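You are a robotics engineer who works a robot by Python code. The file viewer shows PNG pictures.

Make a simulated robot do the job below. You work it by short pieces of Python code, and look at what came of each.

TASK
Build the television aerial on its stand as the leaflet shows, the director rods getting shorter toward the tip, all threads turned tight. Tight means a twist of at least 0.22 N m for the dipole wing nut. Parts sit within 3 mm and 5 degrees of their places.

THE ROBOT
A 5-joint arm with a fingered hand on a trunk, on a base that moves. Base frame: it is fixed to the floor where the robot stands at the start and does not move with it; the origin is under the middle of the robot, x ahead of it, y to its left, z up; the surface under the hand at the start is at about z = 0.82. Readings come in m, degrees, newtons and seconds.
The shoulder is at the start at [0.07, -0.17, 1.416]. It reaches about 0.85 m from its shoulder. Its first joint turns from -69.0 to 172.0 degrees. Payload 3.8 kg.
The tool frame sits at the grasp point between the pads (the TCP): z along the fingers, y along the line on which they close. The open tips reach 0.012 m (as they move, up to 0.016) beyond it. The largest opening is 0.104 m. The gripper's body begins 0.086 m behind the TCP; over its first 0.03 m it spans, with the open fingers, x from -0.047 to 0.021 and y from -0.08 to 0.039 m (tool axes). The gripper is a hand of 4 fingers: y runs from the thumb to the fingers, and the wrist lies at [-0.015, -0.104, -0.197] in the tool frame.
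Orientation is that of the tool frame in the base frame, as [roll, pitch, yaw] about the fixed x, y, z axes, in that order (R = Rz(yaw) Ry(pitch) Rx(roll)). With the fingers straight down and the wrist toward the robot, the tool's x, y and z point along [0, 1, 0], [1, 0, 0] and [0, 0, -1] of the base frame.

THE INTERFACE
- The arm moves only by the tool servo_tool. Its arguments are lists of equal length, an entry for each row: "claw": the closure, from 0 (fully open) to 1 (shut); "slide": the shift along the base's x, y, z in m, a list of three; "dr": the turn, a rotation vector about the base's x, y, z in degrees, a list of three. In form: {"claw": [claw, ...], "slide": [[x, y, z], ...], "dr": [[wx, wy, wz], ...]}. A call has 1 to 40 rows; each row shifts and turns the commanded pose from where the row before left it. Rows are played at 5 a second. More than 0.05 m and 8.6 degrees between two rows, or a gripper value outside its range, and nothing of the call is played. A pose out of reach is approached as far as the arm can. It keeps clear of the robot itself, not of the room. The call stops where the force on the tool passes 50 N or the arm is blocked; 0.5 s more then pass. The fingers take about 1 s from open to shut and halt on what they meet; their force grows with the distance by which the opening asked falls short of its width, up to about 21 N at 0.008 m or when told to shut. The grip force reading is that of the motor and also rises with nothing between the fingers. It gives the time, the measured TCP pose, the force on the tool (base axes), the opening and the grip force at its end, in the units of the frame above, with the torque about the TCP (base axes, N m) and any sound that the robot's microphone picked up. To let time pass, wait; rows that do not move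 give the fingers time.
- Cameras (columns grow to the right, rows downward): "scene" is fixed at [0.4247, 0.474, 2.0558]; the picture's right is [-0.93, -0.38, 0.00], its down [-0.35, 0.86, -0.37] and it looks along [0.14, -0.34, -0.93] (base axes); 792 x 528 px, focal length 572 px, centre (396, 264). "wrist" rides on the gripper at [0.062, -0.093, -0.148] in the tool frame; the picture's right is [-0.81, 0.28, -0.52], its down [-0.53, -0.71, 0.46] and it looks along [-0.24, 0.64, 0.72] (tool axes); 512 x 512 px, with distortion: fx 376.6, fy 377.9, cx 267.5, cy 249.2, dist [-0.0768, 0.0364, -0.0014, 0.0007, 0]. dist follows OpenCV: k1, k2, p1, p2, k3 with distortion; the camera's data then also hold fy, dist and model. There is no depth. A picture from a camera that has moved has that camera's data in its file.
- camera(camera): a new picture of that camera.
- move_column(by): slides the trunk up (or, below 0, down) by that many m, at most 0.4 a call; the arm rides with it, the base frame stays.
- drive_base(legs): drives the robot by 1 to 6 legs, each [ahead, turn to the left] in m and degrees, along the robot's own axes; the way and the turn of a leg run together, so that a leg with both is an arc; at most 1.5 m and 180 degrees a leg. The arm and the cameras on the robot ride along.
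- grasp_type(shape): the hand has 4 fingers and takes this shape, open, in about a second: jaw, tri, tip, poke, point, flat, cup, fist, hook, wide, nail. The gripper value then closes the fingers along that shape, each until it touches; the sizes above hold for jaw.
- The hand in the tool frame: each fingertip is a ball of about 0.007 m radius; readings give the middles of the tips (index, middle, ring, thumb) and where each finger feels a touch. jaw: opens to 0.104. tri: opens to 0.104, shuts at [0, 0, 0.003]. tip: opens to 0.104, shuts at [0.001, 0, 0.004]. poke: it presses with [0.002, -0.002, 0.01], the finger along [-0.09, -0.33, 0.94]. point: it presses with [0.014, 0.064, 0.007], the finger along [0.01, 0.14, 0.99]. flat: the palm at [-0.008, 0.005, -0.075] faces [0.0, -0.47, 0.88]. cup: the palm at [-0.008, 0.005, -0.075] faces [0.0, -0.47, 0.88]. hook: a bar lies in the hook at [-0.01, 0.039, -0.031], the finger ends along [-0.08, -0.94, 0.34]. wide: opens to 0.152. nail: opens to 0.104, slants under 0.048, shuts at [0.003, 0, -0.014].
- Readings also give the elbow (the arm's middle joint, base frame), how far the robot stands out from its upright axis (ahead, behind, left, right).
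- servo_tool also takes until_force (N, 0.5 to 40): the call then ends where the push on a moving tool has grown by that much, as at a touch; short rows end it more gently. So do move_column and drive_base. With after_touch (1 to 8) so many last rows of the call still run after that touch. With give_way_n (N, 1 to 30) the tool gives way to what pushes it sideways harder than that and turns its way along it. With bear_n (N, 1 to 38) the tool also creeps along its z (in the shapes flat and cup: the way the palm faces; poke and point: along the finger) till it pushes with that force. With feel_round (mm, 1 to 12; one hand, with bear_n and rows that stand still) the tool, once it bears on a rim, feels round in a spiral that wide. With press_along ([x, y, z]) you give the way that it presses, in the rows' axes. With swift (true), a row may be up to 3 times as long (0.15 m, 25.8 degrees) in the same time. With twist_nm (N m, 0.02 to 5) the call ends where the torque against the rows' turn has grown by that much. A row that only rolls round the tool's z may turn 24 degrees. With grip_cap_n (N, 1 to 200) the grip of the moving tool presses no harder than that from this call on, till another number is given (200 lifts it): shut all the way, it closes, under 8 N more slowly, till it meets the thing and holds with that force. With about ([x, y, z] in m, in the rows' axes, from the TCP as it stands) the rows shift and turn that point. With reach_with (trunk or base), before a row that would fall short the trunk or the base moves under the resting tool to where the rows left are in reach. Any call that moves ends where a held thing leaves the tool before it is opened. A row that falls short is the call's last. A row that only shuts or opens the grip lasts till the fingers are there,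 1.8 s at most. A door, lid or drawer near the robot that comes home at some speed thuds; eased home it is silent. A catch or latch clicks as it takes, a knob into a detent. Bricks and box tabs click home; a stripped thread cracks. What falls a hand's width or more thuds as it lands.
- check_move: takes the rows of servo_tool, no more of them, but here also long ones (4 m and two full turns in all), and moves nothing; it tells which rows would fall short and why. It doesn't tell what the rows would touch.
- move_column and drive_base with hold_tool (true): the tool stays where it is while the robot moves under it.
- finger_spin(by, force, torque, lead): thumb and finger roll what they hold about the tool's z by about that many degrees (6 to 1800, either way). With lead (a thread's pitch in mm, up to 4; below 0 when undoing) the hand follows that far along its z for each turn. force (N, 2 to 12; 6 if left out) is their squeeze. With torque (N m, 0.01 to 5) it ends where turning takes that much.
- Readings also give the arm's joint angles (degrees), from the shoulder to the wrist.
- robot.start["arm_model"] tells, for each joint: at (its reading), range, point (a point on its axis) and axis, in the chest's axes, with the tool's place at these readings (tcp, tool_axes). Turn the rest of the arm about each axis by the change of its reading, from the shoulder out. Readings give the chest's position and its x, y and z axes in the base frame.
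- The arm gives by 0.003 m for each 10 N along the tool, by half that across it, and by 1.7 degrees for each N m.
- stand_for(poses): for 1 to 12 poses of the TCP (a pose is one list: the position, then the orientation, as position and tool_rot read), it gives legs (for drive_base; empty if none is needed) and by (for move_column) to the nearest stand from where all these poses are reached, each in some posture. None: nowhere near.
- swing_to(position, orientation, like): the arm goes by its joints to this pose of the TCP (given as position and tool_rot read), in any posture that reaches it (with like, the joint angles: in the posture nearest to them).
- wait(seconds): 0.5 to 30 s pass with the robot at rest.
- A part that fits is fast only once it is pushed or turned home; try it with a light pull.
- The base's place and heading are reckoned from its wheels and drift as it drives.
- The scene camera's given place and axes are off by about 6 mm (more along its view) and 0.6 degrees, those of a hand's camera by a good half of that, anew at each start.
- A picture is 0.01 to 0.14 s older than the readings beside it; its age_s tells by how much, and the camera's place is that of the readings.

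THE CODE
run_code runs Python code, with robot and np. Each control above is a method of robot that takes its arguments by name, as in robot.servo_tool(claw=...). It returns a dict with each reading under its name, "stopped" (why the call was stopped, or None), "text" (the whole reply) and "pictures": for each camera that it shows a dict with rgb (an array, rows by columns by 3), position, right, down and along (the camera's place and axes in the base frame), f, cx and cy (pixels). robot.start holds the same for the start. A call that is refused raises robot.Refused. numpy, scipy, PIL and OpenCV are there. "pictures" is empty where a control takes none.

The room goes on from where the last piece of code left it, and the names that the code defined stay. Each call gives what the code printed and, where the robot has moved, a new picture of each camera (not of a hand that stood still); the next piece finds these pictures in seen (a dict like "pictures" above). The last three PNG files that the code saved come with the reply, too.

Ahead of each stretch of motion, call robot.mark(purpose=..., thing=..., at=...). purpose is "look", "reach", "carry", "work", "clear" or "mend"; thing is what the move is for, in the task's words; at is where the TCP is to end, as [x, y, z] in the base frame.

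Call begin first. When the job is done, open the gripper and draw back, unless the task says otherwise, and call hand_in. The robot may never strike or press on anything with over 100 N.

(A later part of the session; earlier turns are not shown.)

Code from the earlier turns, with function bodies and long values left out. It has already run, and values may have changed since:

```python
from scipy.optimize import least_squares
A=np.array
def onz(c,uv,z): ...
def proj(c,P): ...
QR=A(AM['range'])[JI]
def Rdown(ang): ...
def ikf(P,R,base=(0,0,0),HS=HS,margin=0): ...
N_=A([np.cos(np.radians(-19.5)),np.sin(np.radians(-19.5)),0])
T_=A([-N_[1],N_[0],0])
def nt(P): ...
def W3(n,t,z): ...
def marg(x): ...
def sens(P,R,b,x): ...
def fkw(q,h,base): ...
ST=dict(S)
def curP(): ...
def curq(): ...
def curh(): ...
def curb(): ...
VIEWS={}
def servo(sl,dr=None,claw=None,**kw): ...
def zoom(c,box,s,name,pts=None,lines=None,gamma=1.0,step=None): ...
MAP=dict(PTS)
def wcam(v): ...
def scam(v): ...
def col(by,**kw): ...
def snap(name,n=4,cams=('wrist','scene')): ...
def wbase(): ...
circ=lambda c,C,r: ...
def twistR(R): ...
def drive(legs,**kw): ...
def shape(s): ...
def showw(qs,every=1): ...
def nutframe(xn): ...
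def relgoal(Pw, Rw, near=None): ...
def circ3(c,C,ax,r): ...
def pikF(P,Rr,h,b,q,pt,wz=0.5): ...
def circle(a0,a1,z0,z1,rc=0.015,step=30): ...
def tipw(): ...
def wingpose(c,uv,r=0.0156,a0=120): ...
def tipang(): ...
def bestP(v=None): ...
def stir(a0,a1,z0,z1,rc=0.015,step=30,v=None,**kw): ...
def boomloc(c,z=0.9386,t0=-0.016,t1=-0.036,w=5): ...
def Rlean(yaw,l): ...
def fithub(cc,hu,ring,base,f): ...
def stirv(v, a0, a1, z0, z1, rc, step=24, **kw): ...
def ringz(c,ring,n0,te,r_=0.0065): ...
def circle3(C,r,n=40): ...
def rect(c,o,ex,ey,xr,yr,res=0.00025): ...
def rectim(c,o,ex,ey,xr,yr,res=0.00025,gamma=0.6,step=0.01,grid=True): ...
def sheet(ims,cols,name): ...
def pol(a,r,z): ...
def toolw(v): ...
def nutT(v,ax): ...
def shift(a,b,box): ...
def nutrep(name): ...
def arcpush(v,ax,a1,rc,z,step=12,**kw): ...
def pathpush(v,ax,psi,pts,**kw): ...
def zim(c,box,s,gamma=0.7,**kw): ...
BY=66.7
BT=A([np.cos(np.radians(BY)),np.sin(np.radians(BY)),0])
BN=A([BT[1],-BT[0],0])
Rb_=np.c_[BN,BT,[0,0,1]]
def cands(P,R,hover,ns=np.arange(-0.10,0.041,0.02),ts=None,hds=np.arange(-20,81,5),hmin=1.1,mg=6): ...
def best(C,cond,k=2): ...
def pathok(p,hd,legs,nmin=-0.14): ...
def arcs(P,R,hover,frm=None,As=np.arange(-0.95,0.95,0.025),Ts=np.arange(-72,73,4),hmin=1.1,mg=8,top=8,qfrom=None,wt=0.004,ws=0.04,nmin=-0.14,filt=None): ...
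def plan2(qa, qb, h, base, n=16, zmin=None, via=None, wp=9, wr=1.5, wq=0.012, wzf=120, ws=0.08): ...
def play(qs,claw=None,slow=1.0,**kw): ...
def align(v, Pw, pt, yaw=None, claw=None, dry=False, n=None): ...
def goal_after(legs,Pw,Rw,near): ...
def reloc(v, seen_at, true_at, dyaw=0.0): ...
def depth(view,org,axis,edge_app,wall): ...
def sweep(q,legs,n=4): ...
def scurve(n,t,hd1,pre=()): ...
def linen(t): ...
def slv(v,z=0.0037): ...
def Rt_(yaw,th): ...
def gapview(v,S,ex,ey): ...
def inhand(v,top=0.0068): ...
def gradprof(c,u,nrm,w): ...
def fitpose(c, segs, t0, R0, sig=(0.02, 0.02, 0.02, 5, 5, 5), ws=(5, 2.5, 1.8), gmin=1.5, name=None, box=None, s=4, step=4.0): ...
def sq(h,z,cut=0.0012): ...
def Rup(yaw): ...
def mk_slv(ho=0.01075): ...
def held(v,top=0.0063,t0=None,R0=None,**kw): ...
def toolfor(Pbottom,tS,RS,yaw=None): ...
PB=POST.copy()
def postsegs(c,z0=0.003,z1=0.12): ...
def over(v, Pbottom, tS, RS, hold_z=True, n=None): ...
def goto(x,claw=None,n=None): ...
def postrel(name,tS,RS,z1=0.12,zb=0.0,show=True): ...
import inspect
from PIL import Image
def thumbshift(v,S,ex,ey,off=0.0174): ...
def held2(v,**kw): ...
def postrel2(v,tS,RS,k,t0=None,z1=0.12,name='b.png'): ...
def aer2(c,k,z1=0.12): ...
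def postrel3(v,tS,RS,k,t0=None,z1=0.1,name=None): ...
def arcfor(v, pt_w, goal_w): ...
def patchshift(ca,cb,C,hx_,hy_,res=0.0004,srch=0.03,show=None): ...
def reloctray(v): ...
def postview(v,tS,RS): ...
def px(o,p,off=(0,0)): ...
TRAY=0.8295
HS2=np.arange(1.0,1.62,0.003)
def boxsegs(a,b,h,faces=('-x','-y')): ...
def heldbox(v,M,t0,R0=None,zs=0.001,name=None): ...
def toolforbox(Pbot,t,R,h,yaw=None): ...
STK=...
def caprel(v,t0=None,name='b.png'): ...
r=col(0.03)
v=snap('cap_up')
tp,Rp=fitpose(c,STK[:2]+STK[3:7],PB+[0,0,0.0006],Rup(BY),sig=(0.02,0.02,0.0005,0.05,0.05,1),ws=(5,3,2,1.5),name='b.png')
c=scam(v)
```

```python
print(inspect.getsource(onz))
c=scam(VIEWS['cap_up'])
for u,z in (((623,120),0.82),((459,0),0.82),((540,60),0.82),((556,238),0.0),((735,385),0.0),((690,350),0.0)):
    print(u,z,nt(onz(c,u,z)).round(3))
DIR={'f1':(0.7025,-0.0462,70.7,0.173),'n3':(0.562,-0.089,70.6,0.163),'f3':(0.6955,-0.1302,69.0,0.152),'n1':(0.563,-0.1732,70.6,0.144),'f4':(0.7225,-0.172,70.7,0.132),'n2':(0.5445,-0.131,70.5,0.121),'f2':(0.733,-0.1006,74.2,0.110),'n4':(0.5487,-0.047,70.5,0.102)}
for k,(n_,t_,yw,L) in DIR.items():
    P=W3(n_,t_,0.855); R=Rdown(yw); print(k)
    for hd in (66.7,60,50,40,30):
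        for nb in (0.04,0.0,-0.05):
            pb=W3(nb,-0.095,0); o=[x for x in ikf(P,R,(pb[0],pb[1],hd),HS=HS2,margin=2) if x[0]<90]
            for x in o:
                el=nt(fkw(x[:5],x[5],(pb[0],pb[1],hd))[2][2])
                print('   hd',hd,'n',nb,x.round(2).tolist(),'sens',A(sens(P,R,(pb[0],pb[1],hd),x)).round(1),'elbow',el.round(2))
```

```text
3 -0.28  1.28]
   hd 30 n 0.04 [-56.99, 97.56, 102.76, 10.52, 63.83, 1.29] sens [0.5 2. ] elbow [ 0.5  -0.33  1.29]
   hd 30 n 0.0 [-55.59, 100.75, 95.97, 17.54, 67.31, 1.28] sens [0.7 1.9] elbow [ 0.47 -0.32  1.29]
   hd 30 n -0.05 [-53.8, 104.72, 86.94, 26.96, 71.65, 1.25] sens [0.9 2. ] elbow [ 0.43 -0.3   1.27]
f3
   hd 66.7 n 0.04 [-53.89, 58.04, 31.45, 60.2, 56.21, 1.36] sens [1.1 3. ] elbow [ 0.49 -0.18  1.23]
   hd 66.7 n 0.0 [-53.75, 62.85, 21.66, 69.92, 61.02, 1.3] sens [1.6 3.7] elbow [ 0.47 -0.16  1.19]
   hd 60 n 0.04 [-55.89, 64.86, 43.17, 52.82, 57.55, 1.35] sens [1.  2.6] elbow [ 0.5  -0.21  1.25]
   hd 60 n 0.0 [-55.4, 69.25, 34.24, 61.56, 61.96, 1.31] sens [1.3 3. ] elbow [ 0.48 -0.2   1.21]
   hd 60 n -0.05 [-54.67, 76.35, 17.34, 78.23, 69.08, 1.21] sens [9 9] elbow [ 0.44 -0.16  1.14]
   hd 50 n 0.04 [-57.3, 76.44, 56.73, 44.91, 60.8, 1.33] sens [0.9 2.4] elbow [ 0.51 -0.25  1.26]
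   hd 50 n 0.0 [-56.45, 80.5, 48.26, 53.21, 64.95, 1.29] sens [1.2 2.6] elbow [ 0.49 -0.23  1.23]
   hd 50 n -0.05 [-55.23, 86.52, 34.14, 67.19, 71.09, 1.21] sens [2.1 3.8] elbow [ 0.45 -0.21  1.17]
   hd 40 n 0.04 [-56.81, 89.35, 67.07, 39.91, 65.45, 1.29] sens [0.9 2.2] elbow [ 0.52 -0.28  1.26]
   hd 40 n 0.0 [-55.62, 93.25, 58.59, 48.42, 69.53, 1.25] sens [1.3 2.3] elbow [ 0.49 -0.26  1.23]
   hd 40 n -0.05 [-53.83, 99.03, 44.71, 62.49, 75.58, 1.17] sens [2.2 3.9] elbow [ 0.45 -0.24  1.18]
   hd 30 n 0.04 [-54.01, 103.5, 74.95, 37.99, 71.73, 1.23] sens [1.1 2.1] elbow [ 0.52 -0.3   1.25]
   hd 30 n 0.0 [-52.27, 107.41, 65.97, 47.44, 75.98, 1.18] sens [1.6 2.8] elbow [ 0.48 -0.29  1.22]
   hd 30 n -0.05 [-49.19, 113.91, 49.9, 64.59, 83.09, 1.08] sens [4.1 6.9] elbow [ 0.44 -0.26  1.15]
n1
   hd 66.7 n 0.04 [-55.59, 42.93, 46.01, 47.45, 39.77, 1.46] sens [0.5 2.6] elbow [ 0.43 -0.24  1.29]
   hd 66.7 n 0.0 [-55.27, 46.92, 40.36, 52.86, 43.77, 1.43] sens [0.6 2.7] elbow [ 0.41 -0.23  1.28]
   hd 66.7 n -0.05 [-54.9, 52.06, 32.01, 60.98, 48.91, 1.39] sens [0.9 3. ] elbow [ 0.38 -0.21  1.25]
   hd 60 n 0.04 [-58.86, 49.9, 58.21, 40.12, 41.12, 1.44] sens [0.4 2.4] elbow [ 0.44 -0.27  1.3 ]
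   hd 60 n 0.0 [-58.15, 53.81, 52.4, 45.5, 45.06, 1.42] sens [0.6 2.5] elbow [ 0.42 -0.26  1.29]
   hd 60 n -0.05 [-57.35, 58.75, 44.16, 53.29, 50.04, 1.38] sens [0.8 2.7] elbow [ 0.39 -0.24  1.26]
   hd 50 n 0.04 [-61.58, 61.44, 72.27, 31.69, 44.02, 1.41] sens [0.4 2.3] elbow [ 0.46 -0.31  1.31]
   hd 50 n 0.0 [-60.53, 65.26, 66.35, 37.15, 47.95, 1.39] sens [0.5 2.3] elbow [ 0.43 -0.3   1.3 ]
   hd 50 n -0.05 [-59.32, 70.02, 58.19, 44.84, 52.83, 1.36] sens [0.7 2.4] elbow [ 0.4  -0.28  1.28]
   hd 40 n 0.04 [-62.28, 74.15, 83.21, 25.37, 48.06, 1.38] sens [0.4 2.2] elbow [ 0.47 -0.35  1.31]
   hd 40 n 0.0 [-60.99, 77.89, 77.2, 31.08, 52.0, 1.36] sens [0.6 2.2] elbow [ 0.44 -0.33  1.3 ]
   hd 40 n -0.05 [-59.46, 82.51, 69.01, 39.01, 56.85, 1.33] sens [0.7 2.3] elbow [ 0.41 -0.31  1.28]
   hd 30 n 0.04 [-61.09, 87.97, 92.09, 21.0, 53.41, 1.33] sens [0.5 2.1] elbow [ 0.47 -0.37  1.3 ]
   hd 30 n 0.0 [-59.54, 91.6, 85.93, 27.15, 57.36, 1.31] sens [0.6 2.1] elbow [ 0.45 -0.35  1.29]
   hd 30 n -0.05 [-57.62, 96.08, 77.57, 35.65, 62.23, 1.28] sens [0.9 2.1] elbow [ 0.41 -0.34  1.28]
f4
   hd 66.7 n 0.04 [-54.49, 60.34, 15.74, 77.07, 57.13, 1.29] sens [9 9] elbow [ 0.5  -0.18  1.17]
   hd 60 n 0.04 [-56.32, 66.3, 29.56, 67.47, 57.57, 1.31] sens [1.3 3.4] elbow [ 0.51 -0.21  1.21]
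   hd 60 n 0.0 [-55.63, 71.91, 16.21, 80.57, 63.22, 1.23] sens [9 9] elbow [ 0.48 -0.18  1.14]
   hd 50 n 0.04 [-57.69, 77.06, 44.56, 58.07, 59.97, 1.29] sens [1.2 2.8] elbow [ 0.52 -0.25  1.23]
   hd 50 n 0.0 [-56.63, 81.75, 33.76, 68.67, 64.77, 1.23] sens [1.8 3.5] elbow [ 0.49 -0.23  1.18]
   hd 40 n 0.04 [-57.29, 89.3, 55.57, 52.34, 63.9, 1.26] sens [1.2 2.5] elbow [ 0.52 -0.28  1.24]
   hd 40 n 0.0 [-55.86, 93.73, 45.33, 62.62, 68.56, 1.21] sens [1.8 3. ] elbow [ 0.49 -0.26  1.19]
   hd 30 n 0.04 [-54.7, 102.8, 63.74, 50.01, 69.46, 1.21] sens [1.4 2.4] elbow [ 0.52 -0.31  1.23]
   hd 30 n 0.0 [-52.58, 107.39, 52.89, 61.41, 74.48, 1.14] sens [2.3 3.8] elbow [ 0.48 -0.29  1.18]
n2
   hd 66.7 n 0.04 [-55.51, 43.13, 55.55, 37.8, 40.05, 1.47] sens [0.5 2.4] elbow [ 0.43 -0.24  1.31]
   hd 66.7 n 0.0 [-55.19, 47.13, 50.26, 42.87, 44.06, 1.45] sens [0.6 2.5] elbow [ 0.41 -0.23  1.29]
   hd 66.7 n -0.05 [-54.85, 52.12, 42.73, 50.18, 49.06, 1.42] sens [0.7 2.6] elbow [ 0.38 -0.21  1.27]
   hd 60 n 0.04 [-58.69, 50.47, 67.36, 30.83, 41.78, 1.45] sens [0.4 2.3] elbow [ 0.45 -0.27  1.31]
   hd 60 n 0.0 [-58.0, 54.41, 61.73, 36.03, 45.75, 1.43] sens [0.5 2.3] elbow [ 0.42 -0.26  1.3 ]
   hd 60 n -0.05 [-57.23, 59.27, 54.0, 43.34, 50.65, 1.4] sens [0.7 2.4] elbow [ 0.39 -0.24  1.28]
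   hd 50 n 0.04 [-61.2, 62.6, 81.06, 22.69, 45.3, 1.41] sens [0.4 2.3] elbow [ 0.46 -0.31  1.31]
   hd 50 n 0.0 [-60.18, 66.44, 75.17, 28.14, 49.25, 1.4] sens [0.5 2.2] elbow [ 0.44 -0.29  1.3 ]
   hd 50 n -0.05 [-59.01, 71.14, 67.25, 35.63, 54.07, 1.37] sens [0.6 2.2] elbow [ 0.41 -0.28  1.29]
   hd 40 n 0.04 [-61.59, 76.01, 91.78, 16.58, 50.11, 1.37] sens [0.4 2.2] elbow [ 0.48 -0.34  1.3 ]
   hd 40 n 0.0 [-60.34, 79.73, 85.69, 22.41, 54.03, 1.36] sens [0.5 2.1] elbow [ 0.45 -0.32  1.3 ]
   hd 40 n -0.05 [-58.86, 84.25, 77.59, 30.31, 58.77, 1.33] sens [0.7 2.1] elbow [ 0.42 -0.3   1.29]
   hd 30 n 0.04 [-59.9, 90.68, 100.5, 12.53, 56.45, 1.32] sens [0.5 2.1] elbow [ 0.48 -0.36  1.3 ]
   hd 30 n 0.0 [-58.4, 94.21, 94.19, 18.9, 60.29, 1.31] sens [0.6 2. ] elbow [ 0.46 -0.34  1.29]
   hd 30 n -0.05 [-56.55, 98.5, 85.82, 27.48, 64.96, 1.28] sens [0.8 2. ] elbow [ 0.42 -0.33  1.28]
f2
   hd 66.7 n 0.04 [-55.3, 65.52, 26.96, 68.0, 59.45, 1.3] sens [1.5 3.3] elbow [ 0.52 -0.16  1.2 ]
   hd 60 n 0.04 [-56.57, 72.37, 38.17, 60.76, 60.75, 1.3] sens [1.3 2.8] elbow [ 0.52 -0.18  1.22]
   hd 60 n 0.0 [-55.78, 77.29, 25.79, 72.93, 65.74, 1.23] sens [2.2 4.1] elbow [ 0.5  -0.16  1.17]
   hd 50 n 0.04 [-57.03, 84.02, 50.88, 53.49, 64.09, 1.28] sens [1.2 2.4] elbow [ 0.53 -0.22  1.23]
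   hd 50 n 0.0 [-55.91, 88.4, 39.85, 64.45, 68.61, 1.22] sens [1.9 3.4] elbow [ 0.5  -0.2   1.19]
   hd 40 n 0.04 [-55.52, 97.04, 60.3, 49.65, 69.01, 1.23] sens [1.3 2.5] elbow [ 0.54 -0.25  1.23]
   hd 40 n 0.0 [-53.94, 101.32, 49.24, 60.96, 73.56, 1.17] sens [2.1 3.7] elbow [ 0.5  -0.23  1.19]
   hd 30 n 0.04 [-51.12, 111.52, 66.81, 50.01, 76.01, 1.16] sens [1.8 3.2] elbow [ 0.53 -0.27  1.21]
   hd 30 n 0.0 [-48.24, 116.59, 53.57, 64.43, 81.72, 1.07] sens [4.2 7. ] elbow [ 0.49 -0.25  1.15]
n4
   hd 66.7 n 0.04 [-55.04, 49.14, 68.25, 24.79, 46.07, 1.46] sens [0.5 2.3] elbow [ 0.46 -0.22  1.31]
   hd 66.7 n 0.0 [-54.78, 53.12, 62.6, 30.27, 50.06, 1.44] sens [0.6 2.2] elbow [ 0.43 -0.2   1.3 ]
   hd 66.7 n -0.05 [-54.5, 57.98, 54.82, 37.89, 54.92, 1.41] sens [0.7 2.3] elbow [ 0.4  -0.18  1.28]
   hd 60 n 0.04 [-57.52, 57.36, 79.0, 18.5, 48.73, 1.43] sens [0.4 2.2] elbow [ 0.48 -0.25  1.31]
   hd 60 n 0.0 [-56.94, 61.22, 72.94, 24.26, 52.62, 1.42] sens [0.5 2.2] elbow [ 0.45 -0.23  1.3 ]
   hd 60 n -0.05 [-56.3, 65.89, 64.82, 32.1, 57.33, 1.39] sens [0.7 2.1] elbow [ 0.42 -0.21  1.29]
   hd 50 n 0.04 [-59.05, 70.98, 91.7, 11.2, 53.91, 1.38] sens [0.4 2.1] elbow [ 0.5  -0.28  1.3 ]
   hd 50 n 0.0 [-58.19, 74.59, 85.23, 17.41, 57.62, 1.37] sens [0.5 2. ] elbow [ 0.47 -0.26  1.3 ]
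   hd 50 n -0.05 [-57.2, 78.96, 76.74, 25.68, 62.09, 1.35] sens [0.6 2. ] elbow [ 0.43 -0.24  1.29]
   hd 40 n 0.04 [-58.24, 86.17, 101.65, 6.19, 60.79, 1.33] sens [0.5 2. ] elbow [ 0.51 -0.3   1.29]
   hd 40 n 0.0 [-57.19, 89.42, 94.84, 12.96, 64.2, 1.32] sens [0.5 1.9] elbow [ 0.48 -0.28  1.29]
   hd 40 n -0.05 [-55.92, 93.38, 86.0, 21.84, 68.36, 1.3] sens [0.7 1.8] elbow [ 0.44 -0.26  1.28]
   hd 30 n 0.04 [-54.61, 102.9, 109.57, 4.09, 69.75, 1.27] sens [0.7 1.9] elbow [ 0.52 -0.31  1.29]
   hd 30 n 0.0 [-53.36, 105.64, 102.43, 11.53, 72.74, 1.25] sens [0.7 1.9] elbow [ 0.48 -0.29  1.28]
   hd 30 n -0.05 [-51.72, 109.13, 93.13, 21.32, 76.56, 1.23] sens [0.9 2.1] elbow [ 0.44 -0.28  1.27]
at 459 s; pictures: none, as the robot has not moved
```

```python
for u,z in (((623,120),0.82),((459,0),0.82),((540,60),0.82),((556,238),0.0),((735,385),0.0),((690,350),0.0)):
    print(u,z,nt(onz(c,u,z)).round(3))
for k in ('f1','n3'):
    n_,t_,yw,L=DIR[k]; P=W3(n_,t_,0.855); R=Rdown(yw); print(k)
    for hd in (66.7,60,55):
        for nb in (0.04,0.0,-0.03):
            pb=W3(nb,-0.095,0); o=[x for x in ikf(P,R,(pb[0],pb[1],hd),HS=HS2,margin=2) if x[0]<90]
            for x in o: print('   hd',hd,'n',nb,x.round(2).tolist())
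STUD={k:PB+Rb_@A([0,-0.1225-0.042-0.038*(8-k),0]) for k in range(1,9)}
for k in (8,5,1):
    P=STUD[k]+[0,0,0.015]; R=Rdown(BY); print('s',k,nt(P))
    for hd in (66.7,60,55):
        for ahead in (0.5,0.45,0.4,0.35,0.3,0.2):
            pb=W3(0.035,nt(P)[1]-ahead,0); o=[x for x in ikf(P,R,(pb[0],pb[1],hd),HS=HS2,margin=2) if x[0]<90]
            for x in o: print('   hd',hd,'t',round(nt(pb)[1],3),x.round(2).tolist(),A(sens(P,R,(pb[0],pb[1],hd),x)).round(1))
```

```text
(623, 120) 0.82 [ 0.383 -0.464  0.82 ]
(459, 0) 0.82 [ 0.954 -0.496  0.82 ]
(540, 60) 0.82 [ 0.657 -0.477  0.82 ]
(556, 238) 0.0 [ 0.372 -0.518  0.   ]
(735, 385) 0.0 [-0.44  -0.476  0.   ]
(690, 350) 0.0 [-0.254 -0.48   0.   ]
f1
   hd 66.7 n 0.04 [-54.23, 64.39, 43.18, 49.5, 61.18, 1.36]
   hd 66.7 n 0.0 [-54.01, 68.68, 33.94, 58.66, 65.48, 1.31]
   hd 66.7 n -0.03 [-53.84, 72.47, 24.95, 67.59, 69.27, 1.26]
   hd 60 n 0.04 [-55.58, 72.01, 53.07, 43.69, 63.32, 1.34]
   hd 60 n 0.0 [-55.09, 76.01, 44.17, 52.46, 67.35, 1.3]
   hd 60 n -0.03 [-54.69, 79.41, 35.98, 60.56, 70.77, 1.25]
   hd 55 n 0.04 [-56.03, 78.16, 59.3, 40.29, 65.36, 1.32]
   hd 55 n 0.0 [-55.37, 82.0, 50.49, 48.99, 69.25, 1.28]
   hd 55 n -0.03 [-54.83, 85.23, 42.57, 56.86, 72.52, 1.24]
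n3
   hd 66.7 n 0.04 [-55.22, 47.47, 60.09, 33.1, 44.32, 1.46]
   hd 66.7 n 0.0 [-54.94, 51.44, 54.46, 38.55, 48.3, 1.44]
   hd 66.7 n -0.03 [-54.75, 54.4, 49.84, 43.06, 51.26, 1.42]
   hd 60 n 0.04 [-57.92, 55.19, 71.18, 26.58, 46.45, 1.44]
   hd 60 n 0.0 [-57.3, 59.07, 65.22, 32.21, 50.36, 1.42]
   hd 60 n -0.03 [-56.88, 61.93, 60.44, 36.78, 53.25, 1.4]
   hd 55 n 0.04 [-59.16, 61.39, 78.13, 22.51, 48.41, 1.42]
   hd 55 n 0.0 [-58.38, 65.19, 72.01, 28.28, 52.28, 1.4]
   hd 55 n -0.03 [-57.83, 67.99, 67.14, 32.92, 55.12, 1.38]
s 8 [0.6394 0.6712 0.9536]
   hd 66.7 t 0.171 [-53.01, 120.95, 65.31, 24.7, 120.96, 1.22] [1.4 4. ]
   hd 66.7 t 0.221 [-53.01, 112.66, 72.25, 17.76, 112.68, 1.28] [1.  3.2]
   hd 66.7 t 0.271 [-53.01, 104.21, 76.24, 13.77, 104.23, 1.32] [0.8 2.8]
   hd 66.7 t 0.321 [-53.01, 95.7, 77.93, 12.09, 95.71, 1.37] [0.7 2.5]
   hd 66.7 t 0.371 [-53.01, 87.39, 77.58, 12.43, 87.4, 1.4] [0.7 2.3]
   hd 66.7 t 0.471 [-53.01, 72.6, 71.74, 18.28, 72.61, 1.46] [0.7 1.8]
   hd 60 t 0.171 [-49.46, 132.8, 63.58, 31.93, 127.58, 1.14] [2.2 5.6]
   hd 60 t 0.221 [-50.45, 124.17, 73.71, 21.18, 118.92, 1.22] [1.2 3.6]
   hd 60 t 0.271 [-51.26, 115.63, 79.42, 15.06, 110.35, 1.27] [0.9 3.1]
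   hd 60 t 0.321 [-51.96, 106.96, 82.47, 11.75, 101.65, 1.32] [0.8 2.7]
   hd 60 t 0.371 [-52.6, 98.33, 83.36, 10.72, 93.0, 1.36] [0.7 2.4]
   hd 60 t 0.471 [-53.73, 82.42, 79.7, 14.37, 77.06, 1.43] [0.7 1.9]
   hd 55 t 0.221 [-46.91, 133.38, 72.61, 27.07, 124.4, 1.15] [1.7 4.6]
   hd 55 t 0.271 [-48.73, 124.53, 80.52, 18.01, 115.45, 1.22] [1.1 3.4]
   hd 55 t 0.321 [-50.19, 115.72, 84.81, 12.99, 106.54, 1.28] [0.9 2.9]
   hd 55 t 0.371 [-51.44, 106.89, 86.68, 10.67, 97.64, 1.32] [0.7 2.6]
   hd 55 t 0.471 [-53.55, 90.25, 84.62, 12.41, 80.87, 1.4] [0.7 2.1]
s 5 [0.6318 0.5575 0.9536]
   hd 66.7 t 0.057 [-53.01, 120.97, 67.33, 22.68, 120.98, 1.23] [1.3 3.8]
   hd 66.7 t 0.107 [-53.01, 112.65, 74.04, 15.97, 112.67, 1.28] [0.9 3.1]
   hd 66.7 t 0.157 [-53.01, 104.12, 77.94, 12.08, 104.13, 1.33] [0.8 2.8]
   hd 66.7 t 0.207 [-53.01, 95.47, 79.56, 10.46, 95.48, 1.37] [0.7 2.5]
   hd 66.7 t 0.257 [-53.01, 87.02, 79.15, 10.87, 87.03, 1.41] [0.7 2.3]
   hd 66.7 t 0.357 [-53.01, 71.98, 73.13, 16.88, 71.99, 1.47] [0.7 1.8]
   hd 60 t 0.057 [-49.46, 132.77, 66.0, 29.5, 127.56, 1.15] [1.9 5. ]
   hd 60 t 0.107 [-50.45, 124.22, 75.59, 19.29, 118.97, 1.22] [1.1 3.5]
   hd 60 t 0.157 [-51.26, 115.62, 81.15, 13.33, 110.34, 1.28] [0.9 3. ]
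   hd 60 t 0.207 [-51.97, 106.84, 84.12, 10.1, 101.53, 1.32] [0.7 2.7]
   hd 60 t 0.257 [-52.62, 98.07, 84.96, 9.12, 92.74, 1.36] [0.7 2.4]
   hd 60 t 0.357 [-53.77, 81.89, 81.16, 12.92, 76.52, 1.43] [0.6 1.9]
   hd 55 t 0.057 [-43.75, 144.24, 54.66, 47.41, 135.47, 1.01] [9 9]
   hd 55 t 0.107 [-46.9, 133.41, 74.73, 24.95, 124.44, 1.16] [1.6 4.3]
   hd 55 t 0.157 [-48.72, 124.57, 82.32, 16.22, 115.49, 1.23] [1.  3.3]
   hd 55 t 0.207 [-50.19, 115.67, 86.5, 11.3, 106.5, 1.28] [0.8 2.8]
   hd 55 t 0.257 [-51.46, 106.71, 88.3, 9.04, 97.46, 1.33] [0.7 2.5]
   hd 55 t 0.357 [-53.61, 89.78, 86.11, 10.92, 80.4, 1.4] [0.6 2. ]
s 1 [0.6218 0.4058 0.9536]
   hd 66.7 t -0.094 [-53.01, 121.05, 69.89, 20.12, 121.06, 1.23] [1.2 3.6]
   hd 66.7 t -0.044 [-53.01, 112.69, 76.36, 13.65, 112.7, 1.29] [0.9 3. ]
   hd 66.7 t 0.006 [-53.01, 104.02, 80.15, 9.86, 104.03, 1.33] [0.7 2.7]
   hd 66.7 t 0.056 [-53.01, 95.19, 81.7, 8.31, 95.2, 1.37] [0.6 2.5]
   hd 66.7 t 0.106 [-53.01, 86.54, 81.21, 8.8, 86.55, 1.41] [0.6 2.2]
   hd 66.7 t 0.206 [-53.01, 71.16, 74.97, 15.05, 71.17, 1.47] [0.6 1.8]
   hd 60 t -0.094 [-49.45, 132.84, 68.98, 26.53, 127.62, 1.16] [1.7 4.5]
   hd 60 t -0.044 [-50.44, 124.34, 78.02, 16.88, 119.09, 1.23] [1.  3.3]
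   hd 60 t 0.006 [-51.26, 115.66, 83.4, 11.08, 110.38, 1.28] [0.8 2.9]
   hd 60 t 0.056 [-51.98, 106.72, 86.29, 7.93, 101.41, 1.33] [0.7 2.6]
   hd 60 t 0.106 [-52.64, 97.75, 87.06, 7.01, 92.42, 1.37] [0.6 2.4]
   hd 60 t 0.206 [-53.82, 81.18, 83.08, 11.01, 75.81, 1.44] [0.6 1.9]
   hd 55 t -0.094 [-44.07, 143.32, 61.71, 40.1, 134.53, 1.05] [9 9]
   hd 55 t -0.044 [-46.87, 133.53, 77.41, 22.3, 124.56, 1.17] [1.4 4. ]
   hd 55 t 0.006 [-48.7, 124.67, 84.64, 13.91, 115.59, 1.23] [0.9 3.1]
   hd 55 t 0.056 [-50.2, 115.65, 88.7, 9.1, 106.47, 1.29] [0.8 2.8]
   hd 55 t 0.106 [-51.49, 106.5, 90.43, 6.9, 97.25, 1.33] [0.7 2.5]
   hd 55 t 0.206 [-53.68, 89.17, 88.08, 8.95, 79.78, 1.41] [0.6 2. ]
at 459 s; pictures: none, as the robot has not moved
```

```python
for k in ('f1','f3','f4','f2','n1'):
    n_,t_,yw,L=DIR[k]; P=W3(n_,t_,0.855); print(k)
    for th in (-30,-20,-10,0,10):
        s=''
        for hd,nb in ((66.7,0.012),(64,0.0),(69,0.03)):
            R=Rt_(yw,th); pb=W3(nb,-0.095,0); o=[x for x in ikf(P,R,(pb[0],pb[1],hd),HS=HS2,margin=2) if x[0]<90]
            s+=' | '+' '.join(str(np.r_[x[:5].round(0),x[5].round(2)].tolist()) for x in o)
        print('  ',th,s)
for k in (8,4,1):
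    P=STUD[k]+[0,0,0.015]; print('s',k)
    for th in (-30,-20,-10):
        s=''
        for ahead in (0.45,0.35,0.25):
            R=Rt_(BY,th); pb=W3(0.035,nt(P)[1]-ahead,0); o=[x for x in ikf(P,R,(pb[0],pb[1],67),HS=HS2,margin=2) if x[0]<90]
            s+=' | '+' '.join(str(np.r_[x[:5].round(0),x[5].round(2)].tolist()) for x in o)
        print('  ',th,s)
```

```text
f1
   -30  | [-26.0, 46.0, 23.0, 37.0, 19.0, 1.47] | [-30.0, 49.0, 33.0, 32.0, 22.0, 1.45] | 
   -20  | [-41.0, 54.0, 38.0, 35.0, 37.0, 1.42] | [-43.0, 58.0, 43.0, 33.0, 40.0, 1.4] | [-38.0, 50.0, 33.0, 37.0, 34.0, 1.45]
   -10  | [-49.0, 62.0, 41.0, 43.0, 52.0, 1.38] | [-50.0, 66.0, 44.0, 42.0, 54.0, 1.36] | [-48.0, 57.0, 39.0, 43.0, 49.0, 1.4]
   0  | [-54.0, 67.0, 37.0, 56.0, 64.0, 1.33] | [-55.0, 72.0, 38.0, 56.0, 66.0, 1.31] | [-54.0, 63.0, 37.0, 54.0, 62.0, 1.35]
   10  | [-56.0, 72.0, 29.0, 72.0, 75.0, 1.27] | [-56.0, 76.0, 29.0, 73.0, 77.0, 1.24] | [-56.0, 68.0, 31.0, 69.0, 72.0, 1.3]
f3
   -30  |  |  | 
   -20  | [-38.0, 49.0, 21.0, 50.0, 33.0, 1.42] | [-40.0, 53.0, 28.0, 46.0, 35.0, 1.41] | 
   -10  | [-48.0, 56.0, 27.0, 55.0, 47.0, 1.38] | [-49.0, 60.0, 31.0, 53.0, 49.0, 1.36] | [-46.0, 51.0, 24.0, 56.0, 45.0, 1.4]
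   0  | [-54.0, 61.0, 25.0, 67.0, 59.0, 1.32] | [-54.0, 65.0, 27.0, 66.0, 61.0, 1.31] | [-53.0, 57.0, 24.0, 66.0, 57.0, 1.35]
   10  | [-57.0, 67.0, 17.0, 84.0, 70.0, 1.25] | [-57.0, 71.0, 17.0, 84.0, 72.0, 1.23] | [-57.0, 62.0, 18.0, 81.0, 68.0, 1.28]
f4
   -30  |  |  | 
   -20  |  |  | 
   -10  |  |  | 
   0  |  |  | 
   10  |  |  | 
f2
   -30  |  | [-34.0, 54.0, 22.0, 47.0, 25.0, 1.4] | 
   -20  | [-43.0, 57.0, 24.0, 53.0, 38.0, 1.37] | [-44.0, 61.0, 29.0, 51.0, 40.0, 1.35] | [-41.0, 53.0, 20.0, 54.0, 35.0, 1.39]
   -10  | [-50.0, 63.0, 24.0, 62.0, 51.0, 1.32] | [-51.0, 67.0, 27.0, 61.0, 53.0, 1.3] | [-49.0, 59.0, 24.0, 61.0, 49.0, 1.35]
   0  | [-55.0, 69.0, 17.0, 77.0, 63.0, 1.25] | [-55.0, 74.0, 18.0, 78.0, 65.0, 1.22] | [-55.0, 65.0, 19.0, 74.0, 61.0, 1.28]
   10  |  |  | 
n1
   -30  |  |  | 
   -20  |  | [-33.0, 35.0, 20.0, 50.0, 16.0, 1.52] | 
   -10  | [-45.0, 39.0, 33.0, 48.0, 29.0, 1.49] | [-48.0, 43.0, 39.0, 45.0, 31.0, 1.47] | [-42.0, 35.0, 26.0, 51.0, 27.0, 1.51]
   0  | [-55.0, 46.0, 42.0, 51.0, 43.0, 1.44] | [-57.0, 50.0, 46.0, 50.0, 44.0, 1.43] | [-54.0, 42.0, 40.0, 52.0, 40.0, 1.46]
   10  | [-61.0, 51.0, 44.0, 60.0, 54.0, 1.39] | [-62.0, 55.0, 45.0, 59.0, 55.0, 1.38] | [-61.0, 47.0, 43.0, 59.0, 52.0, 1.41]
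s 8
   -30  |  | [-50.0, 93.0, 99.0, -32.0, 74.0, 1.36] | [-14.0, 37.0, 49.0, -0.0, 11.0, 1.61]
   -20  | [-60.0, 117.0, 84.0, -13.0, 106.0, 1.32] | [-53.0, 94.0, 92.0, -18.0, 82.0, 1.38] | [-44.0, 67.0, 84.0, -12.0, 54.0, 1.47]
   -10  | [-56.0, 114.0, 79.0, 2.0, 109.0, 1.31] | [-53.0, 95.0, 85.0, -3.0, 89.0, 1.38] | [-50.0, 75.0, 81.0, 0.0, 69.0, 1.45]
s 4
   -30  |  | [-50.0, 93.0, 101.0, -34.0, 74.0, 1.36] | 
   -20  | [-60.0, 118.0, 86.0, -15.0, 107.0, 1.32] | [-53.0, 94.0, 94.0, -20.0, 82.0, 1.38] | [-44.0, 65.0, 86.0, -13.0, 52.0, 1.48]
   -10  | [-56.0, 114.0, 81.0, 0.0, 109.0, 1.31] | [-53.0, 95.0, 87.0, -5.0, 89.0, 1.38] | [-50.0, 74.0, 83.0, -1.0, 68.0, 1.46]
s 1
   -30  |  | [-50.0, 93.0, 102.0, -36.0, 74.0, 1.36] | 
   -20  | [-60.0, 118.0, 88.0, -16.0, 107.0, 1.33] | [-53.0, 94.0, 95.0, -22.0, 82.0, 1.38] | [-43.0, 64.0, 87.0, -15.0, 51.0, 1.48]
   -10  | [-56.0, 115.0, 83.0, -1.0, 109.0, 1.31] | [-53.0, 95.0, 89.0, -7.0, 89.0, 1.38] | [-50.0, 74.0, 84.0, -3.0, 68.0, 1.46]
at 459 s; pictures: none, as the robot has not moved
```

```python
ims=[]
for nm,(u,w) in (('r3_b',(48,376)),('r3_e',(40,357)),('r3_b',(326,467)),('r3_e',(338,458)),('r3_f',(115,448)),('r3_b',(40,467))):
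    a=VIEWS[nm]['wrist']['avg']; a=(255*(a/255)**0.5).astype(np.uint8); ims.append(Image.fromarray(a).crop((u-44,w-44,u+44,w+44)).resize((616,616),Image.BICUBIC))
sheet(ims,3,'a.png')
```

```text
at 459 s; pictures: a.png
```

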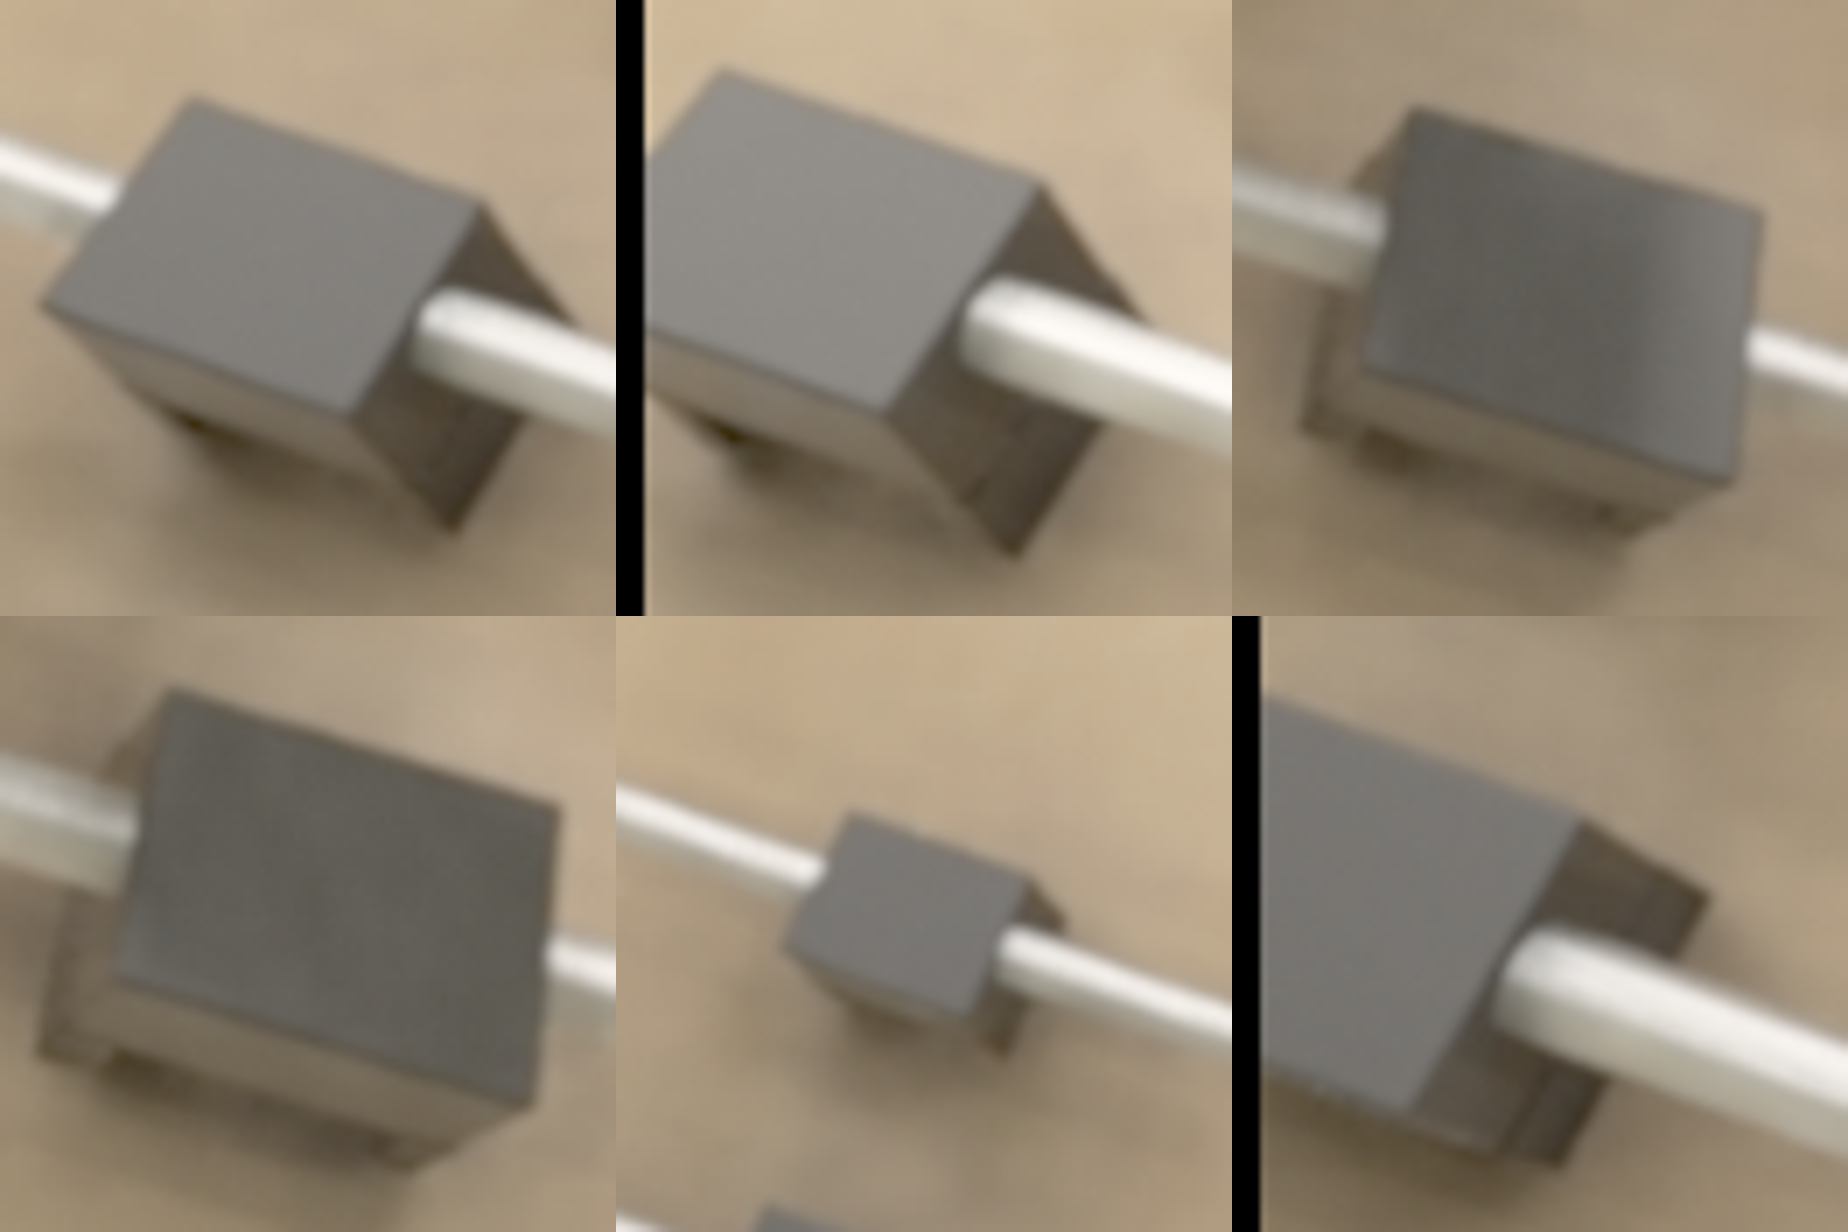

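```python
O1=[((-1,-1,1),(40,303)),((-1,1,1),(190,95)),((1,1,1),(483,201)),((1,-1,1),(347,417)),((1,-1,0),(457,537))]
O2=[((-1,1,1),(1412,103)),((1,1,1),(1765,214)),((1,-1,1),(1735,487)),((-1,-1,1),(1362,366)),((-1,-1,0),(1298,433)),((1,-1,0),(1628,543))]
O3=[((-1,1,1),(170,686)),((1,1,1),(561,807)),((1,-1,1),(533,1108)),((-1,-1,1),(115,975)),((-1,-1,0),(35,1054)),((1,-1,0),(410,1174))]
for nm,org,off,O_,g in (('r3_b',(4,332),(0,0),O1,'n4'),('r3_b',(282,423),(1232,0),O2,'f1'),('r3_e',(294,414),(0,616),O3,'f1')):
    c=wcam(VIEWS[nm]); U=A([px(org,p,off) for _,p in O_])
    def f(x):
        P=[W3(x[0],x[1],TRAY)+Rup(x[2])@A([a*x[3]/2,b*x[4]/2,z*x[5]]) for (a,b,z),_ in O_]; return (proj(c,A(P))-U).ravel()
    s=least_squares(f,[*DIR[g][:2],70.5,0.026,0.02,0.026],x_scale=[.01,.01,10,.01,.01,.01]); print(nm,g,s.x.round(4),np.abs(s.fun).max().round(2)); x=s.x
    if g=='n4': im1=rectim(c,W3(x[0],x[1],TRAY)+Rup(x[2])@A([0,-x[4]/2,x[5]]),Rup(x[2])[:,0],A([0,0,-1.]),(-0.02,0.02),(-0.003,0.033),0.00006,gamma=0.5,step=0.002); im2=rectim(c,W3(x[0],x[1],TRAY)+Rup(x[2])@A([x[3]/2,0,x[5]]),Rup(x[2])[:,1],A([0,0,-1.]),(-0.02,0.02),(-0.003,0.033),0.00006,gamma=0.5,step=0.002)
c=scam(VIEWS['cap_up']); im3=rectim(c,W3(0.7025,-0.0362,0.8555),N_,A([0,0,-1.]),(-0.02,0.02),(-0.003,0.033),0.00006,gamma=0.5,step=0.002)
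sheet([im1,im2,im3],3,'a.png')
```

```text
r3_b n4 [ 0.5492 -0.0484 70.9462  0.0253  0.0172  0.0268] 0.3
r3_b f1 [ 0.7016 -0.0463 71.1139  0.0254  0.0173  0.0277] 0.61
r3_e f1 [ 0.7029 -0.0452 71.137   0.0254  0.0173  0.0263] 0.51
at 459 s; pictures: none, as the robot has not moved
```

View /workdir/runs/start0/a.png

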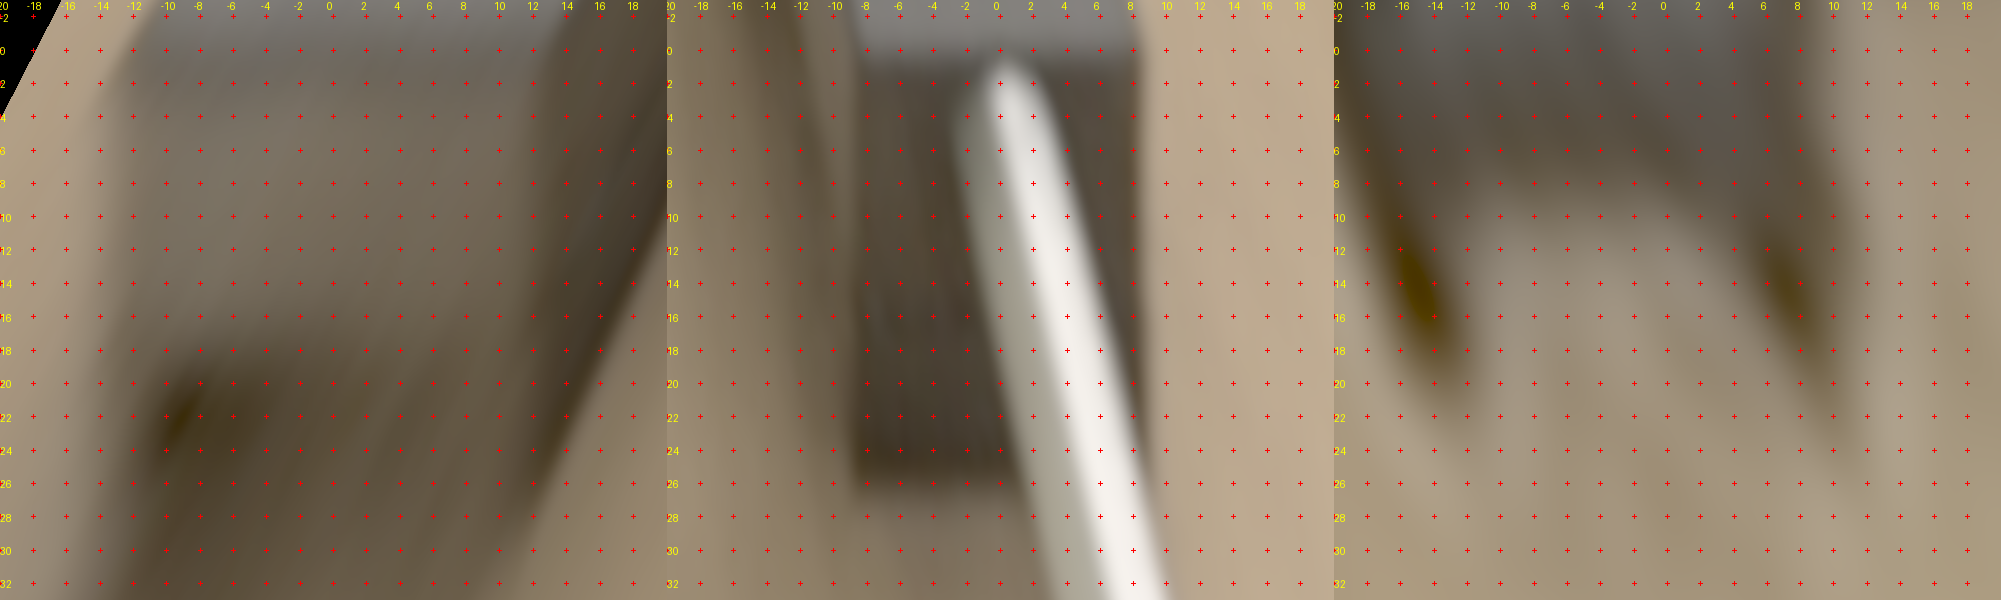

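```python
DW,DD,DH,DB=0.0254,0.0173,0.0267,0.0165
def dtop(k): return W3(DIR[k][0],DIR[k][1],TRAY+DH)
robot.mark(purpose='reach',thing='longest director rod',at=(dtop('f1')+[0,0,-0.002]).tolist())
r=drive([[-0.445,0]])
shape('tip')
v=snap('f1_a'); print(wbase())
```

```text
stop: None | P [0.7077 0.1521 1.141 ] nt [0.6163 0.3796 1.141 ] rpy [179.9, 2.4, 153.9] F [0.0, -0.2, -0.2] T [-0.03, 0.0, 0.0] gap 0.0371 gf 0.0
   q [-54.7 118.6  70.9  15.4 119.2] h 1.4467 base [-0.028, -0.0988, 66.3] clk 462.1
   base by wheels [ 0.0188 -0.0998] hd 67.1 | by command [ 0.0182 -0.0862] hd 66.9
stop: None | P [0.7062 0.1505 1.142 ] nt [0.6155 0.3776 1.142 ] rpy [179.8, 2.4, 153.9] F [0.0, 0.8, -0.1] T [-0.02, 0.0, 0.01] gap 0.104 gf 0.0
   q [-54.7 118.6  70.9  15.4 119.2] h 1.4463 base [-0.028, -0.0988, 66.3] clk 463.0
[[0.0002, 0.0586, 0.0019], [-0.0088, -0.0039, -0.0444], [-0.0239, -0.0071, -0.0553], [-0.0006, -0.0588, 0.002]]
(array([-0.0134, -0.0887,  0.    ]), np.float64(66.86069393162003))
at 463 s; pictures: scene, wrist
```

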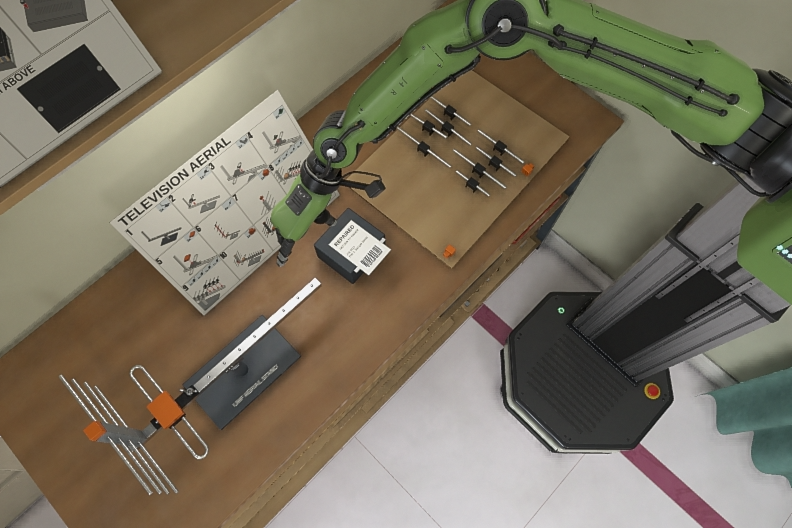

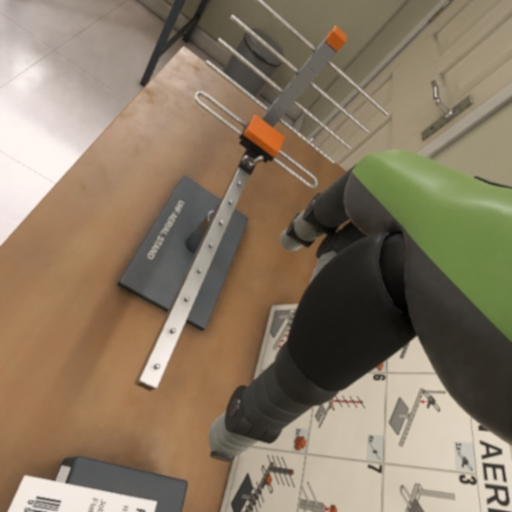

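```python
c=wcam(v)
def boomimg(c,o=None,name='a.png',yr=(-0.02,0.47),res=0.0003):
    o=PB if o is None else o
    sheet([rectim(c,o,-BT,-BN,yr,(-0.035,0.035),res,gamma=0.9,grid=False),rectim(c,o+[0,0,0.005],-BT,-BN,yr,(-0.035,0.035),res,gamma=0.9,grid=False)],1,name)
boomimg(c)
boomimg(scam(v),name='b.png')
```

```text
at 463 s; pictures: a.png, b.png
```

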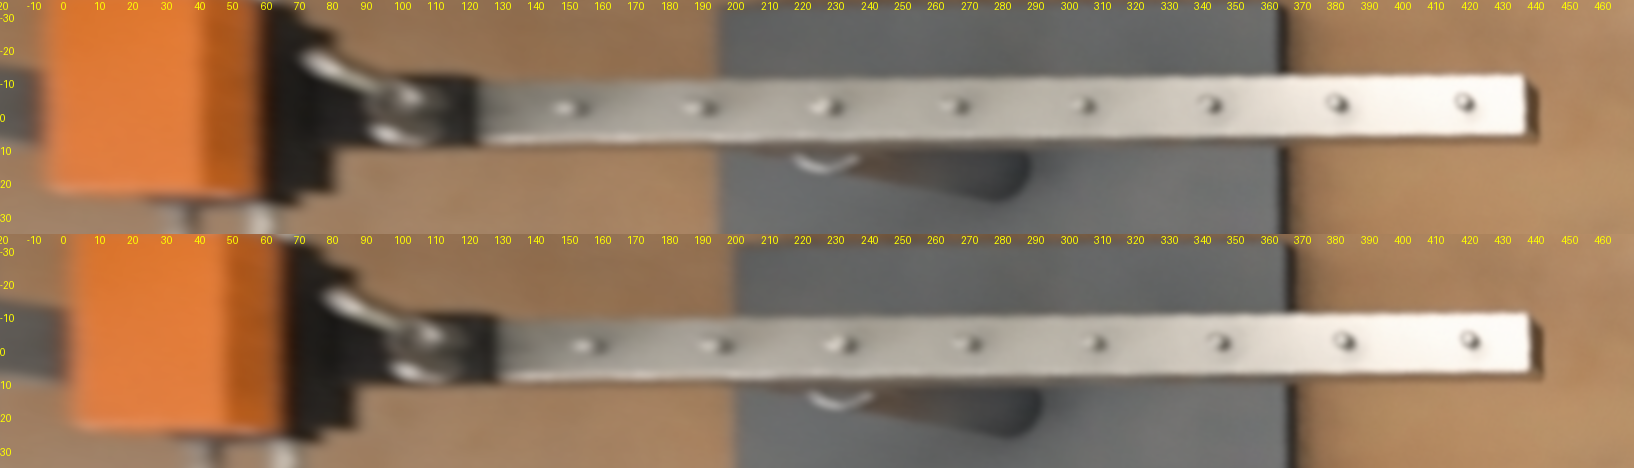

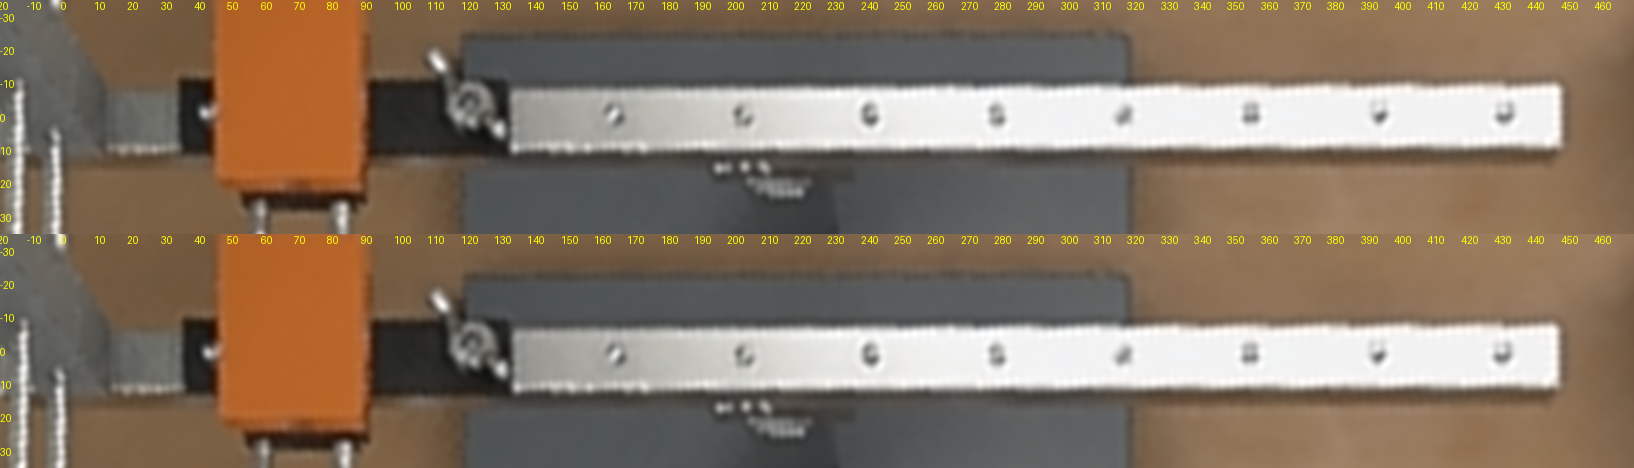

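```python
reloc(v,PB-BT*0.4365+BN*0.0042,PB-BT*0.4475+BN*0.0005,0.3)
STUD={k:PB+Rb_@A([0.0003,-0.164-0.038*(8-k),0]) for k in range(1,9)}
GT=A([0,0,0.003]); DEP=0.0065
def pickpose(k):
    R=Rdown(DIR[k][2]); return dtop(k)-[0,0,DEP]-R@GT,R
Pg,Rw=pickpose('f1'); x=goal_after([],Pg,Rw,[-54,64,43,50,61]); print(x,curh())
qs=plan2(curq(),x[:5],curh(),curb(),zmin=0.95); showw(qs,3)
```

```text
base now [ 0.01   -0.0956] 66.56
[-54.0974  67.7447  36.7808  55.9248  64.4259   1.3218] 1.4463
[-55. 119.  71.  15. 119.] tcp [0.615 0.385 1.142] yaw 64 lean 2 knuckle [0.619 0.435 1.182] cam [0.537 0.3   1.287]
[-53. 106.  70.  21. 103.] tcp [0.635 0.307 1.095] yaw 70 lean 1 knuckle [0.635 0.358 1.135] cam [0.57  0.217 1.244]
[-53.  95.  66.  29.  90.] tcp [0.652 0.228 1.05 ] yaw 73 lean 1 knuckle [0.65  0.278 1.089] cam [0.597 0.133 1.199]
[-54.  85.  60.  37.  79.] tcp [0.669 0.146 1.014] yaw 75 lean 1 knuckle [0.666 0.196 1.054] cam [0.619 0.049 1.164]
[-55.  77.  51.  46.  71.] tcp [0.685 0.063 0.992] yaw 75 lean 1 knuckle [0.682 0.113 1.032] cam [ 0.634 -0.034  1.142]
[-54.  70.  40.  53.  66.] tcp [ 0.699 -0.019  0.98 ] yaw 72 lean 1 knuckle [0.698 0.031 1.02 ] cam [ 0.641 -0.114  1.128]
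at 463 s; pictures: none, as the robot has not moved
```

```python
r=play(qs,claw=0.755)
r=col(x[5]+0.022-curh())
v=snap('f1_b'); print(ST['fingertips'])
def tips2(v,S,ex,ey):
    o,Rt=toolw(v); F=A(v['st']['fingertips'])[[0,3]]@Rt.T+o; D=(F-S)@np.c_[ex,ey,[0,0,1]]; print('index, thumb rel top',(D*1000).round(1).tolist(),'yaw/lean',np.round(twistR(Rt),1)); return D
def dirview(v,S,yaw):
    R=Rup(yaw); D=tips2(v,S,R[:,0],R[:,1]); sheet([rectim(wcam(v),S,R[:,0],-R[:,1],(-0.05,0.04),(-0.04,0.05),0.00012,gamma=0.6)],1,'a.png'); return D
dirview(v,dtop('f1'),70.7)
```

```text
stop: None | P [ 0.6423 -0.2883  0.978 ] nt [ 0.7017 -0.0574  0.978 ] rpy [179.8, -0.1, 160.3] F [-0.2, 0.0, 0.5] T [0.03, 0.02, -0.03] gap 0.0258 gf 0.0
   q [-53.9  67.6  36.4  56.4  64.3] h 1.4463 base [-0.028, -0.0988, 66.3] clk 466.7
    {"joints allow a turn about the tool's z of": [0.0, 0.0]}
stop: None | P [ 0.6436 -0.2852  0.8763] nt [ 0.7019 -0.054   0.8763] rpy [179.9, 0.0, 160.3] F [0.2, 0.0, 0.4] T [0.01, -0.01, 0.0] gap 0.0241 gf 0.0
   q [-54.   67.7  36.4  56.3  64.4] h 1.3443 base [-0.028, -0.0988, 66.3] clk 468.4
[[0.0004, 0.0194, 0.0041], [-0.0095, -0.0038, -0.0471], [-0.0249, -0.0068, -0.0554], [-0.0002, -0.0199, 0.0032]]
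index, thumb rel top [[0.5, 17.0, 14.5], [1.1, -22.3, 15.3]] yaw/lean [70.7  0.1]
at 468 s; pictures: scene, wrist, a.png
```

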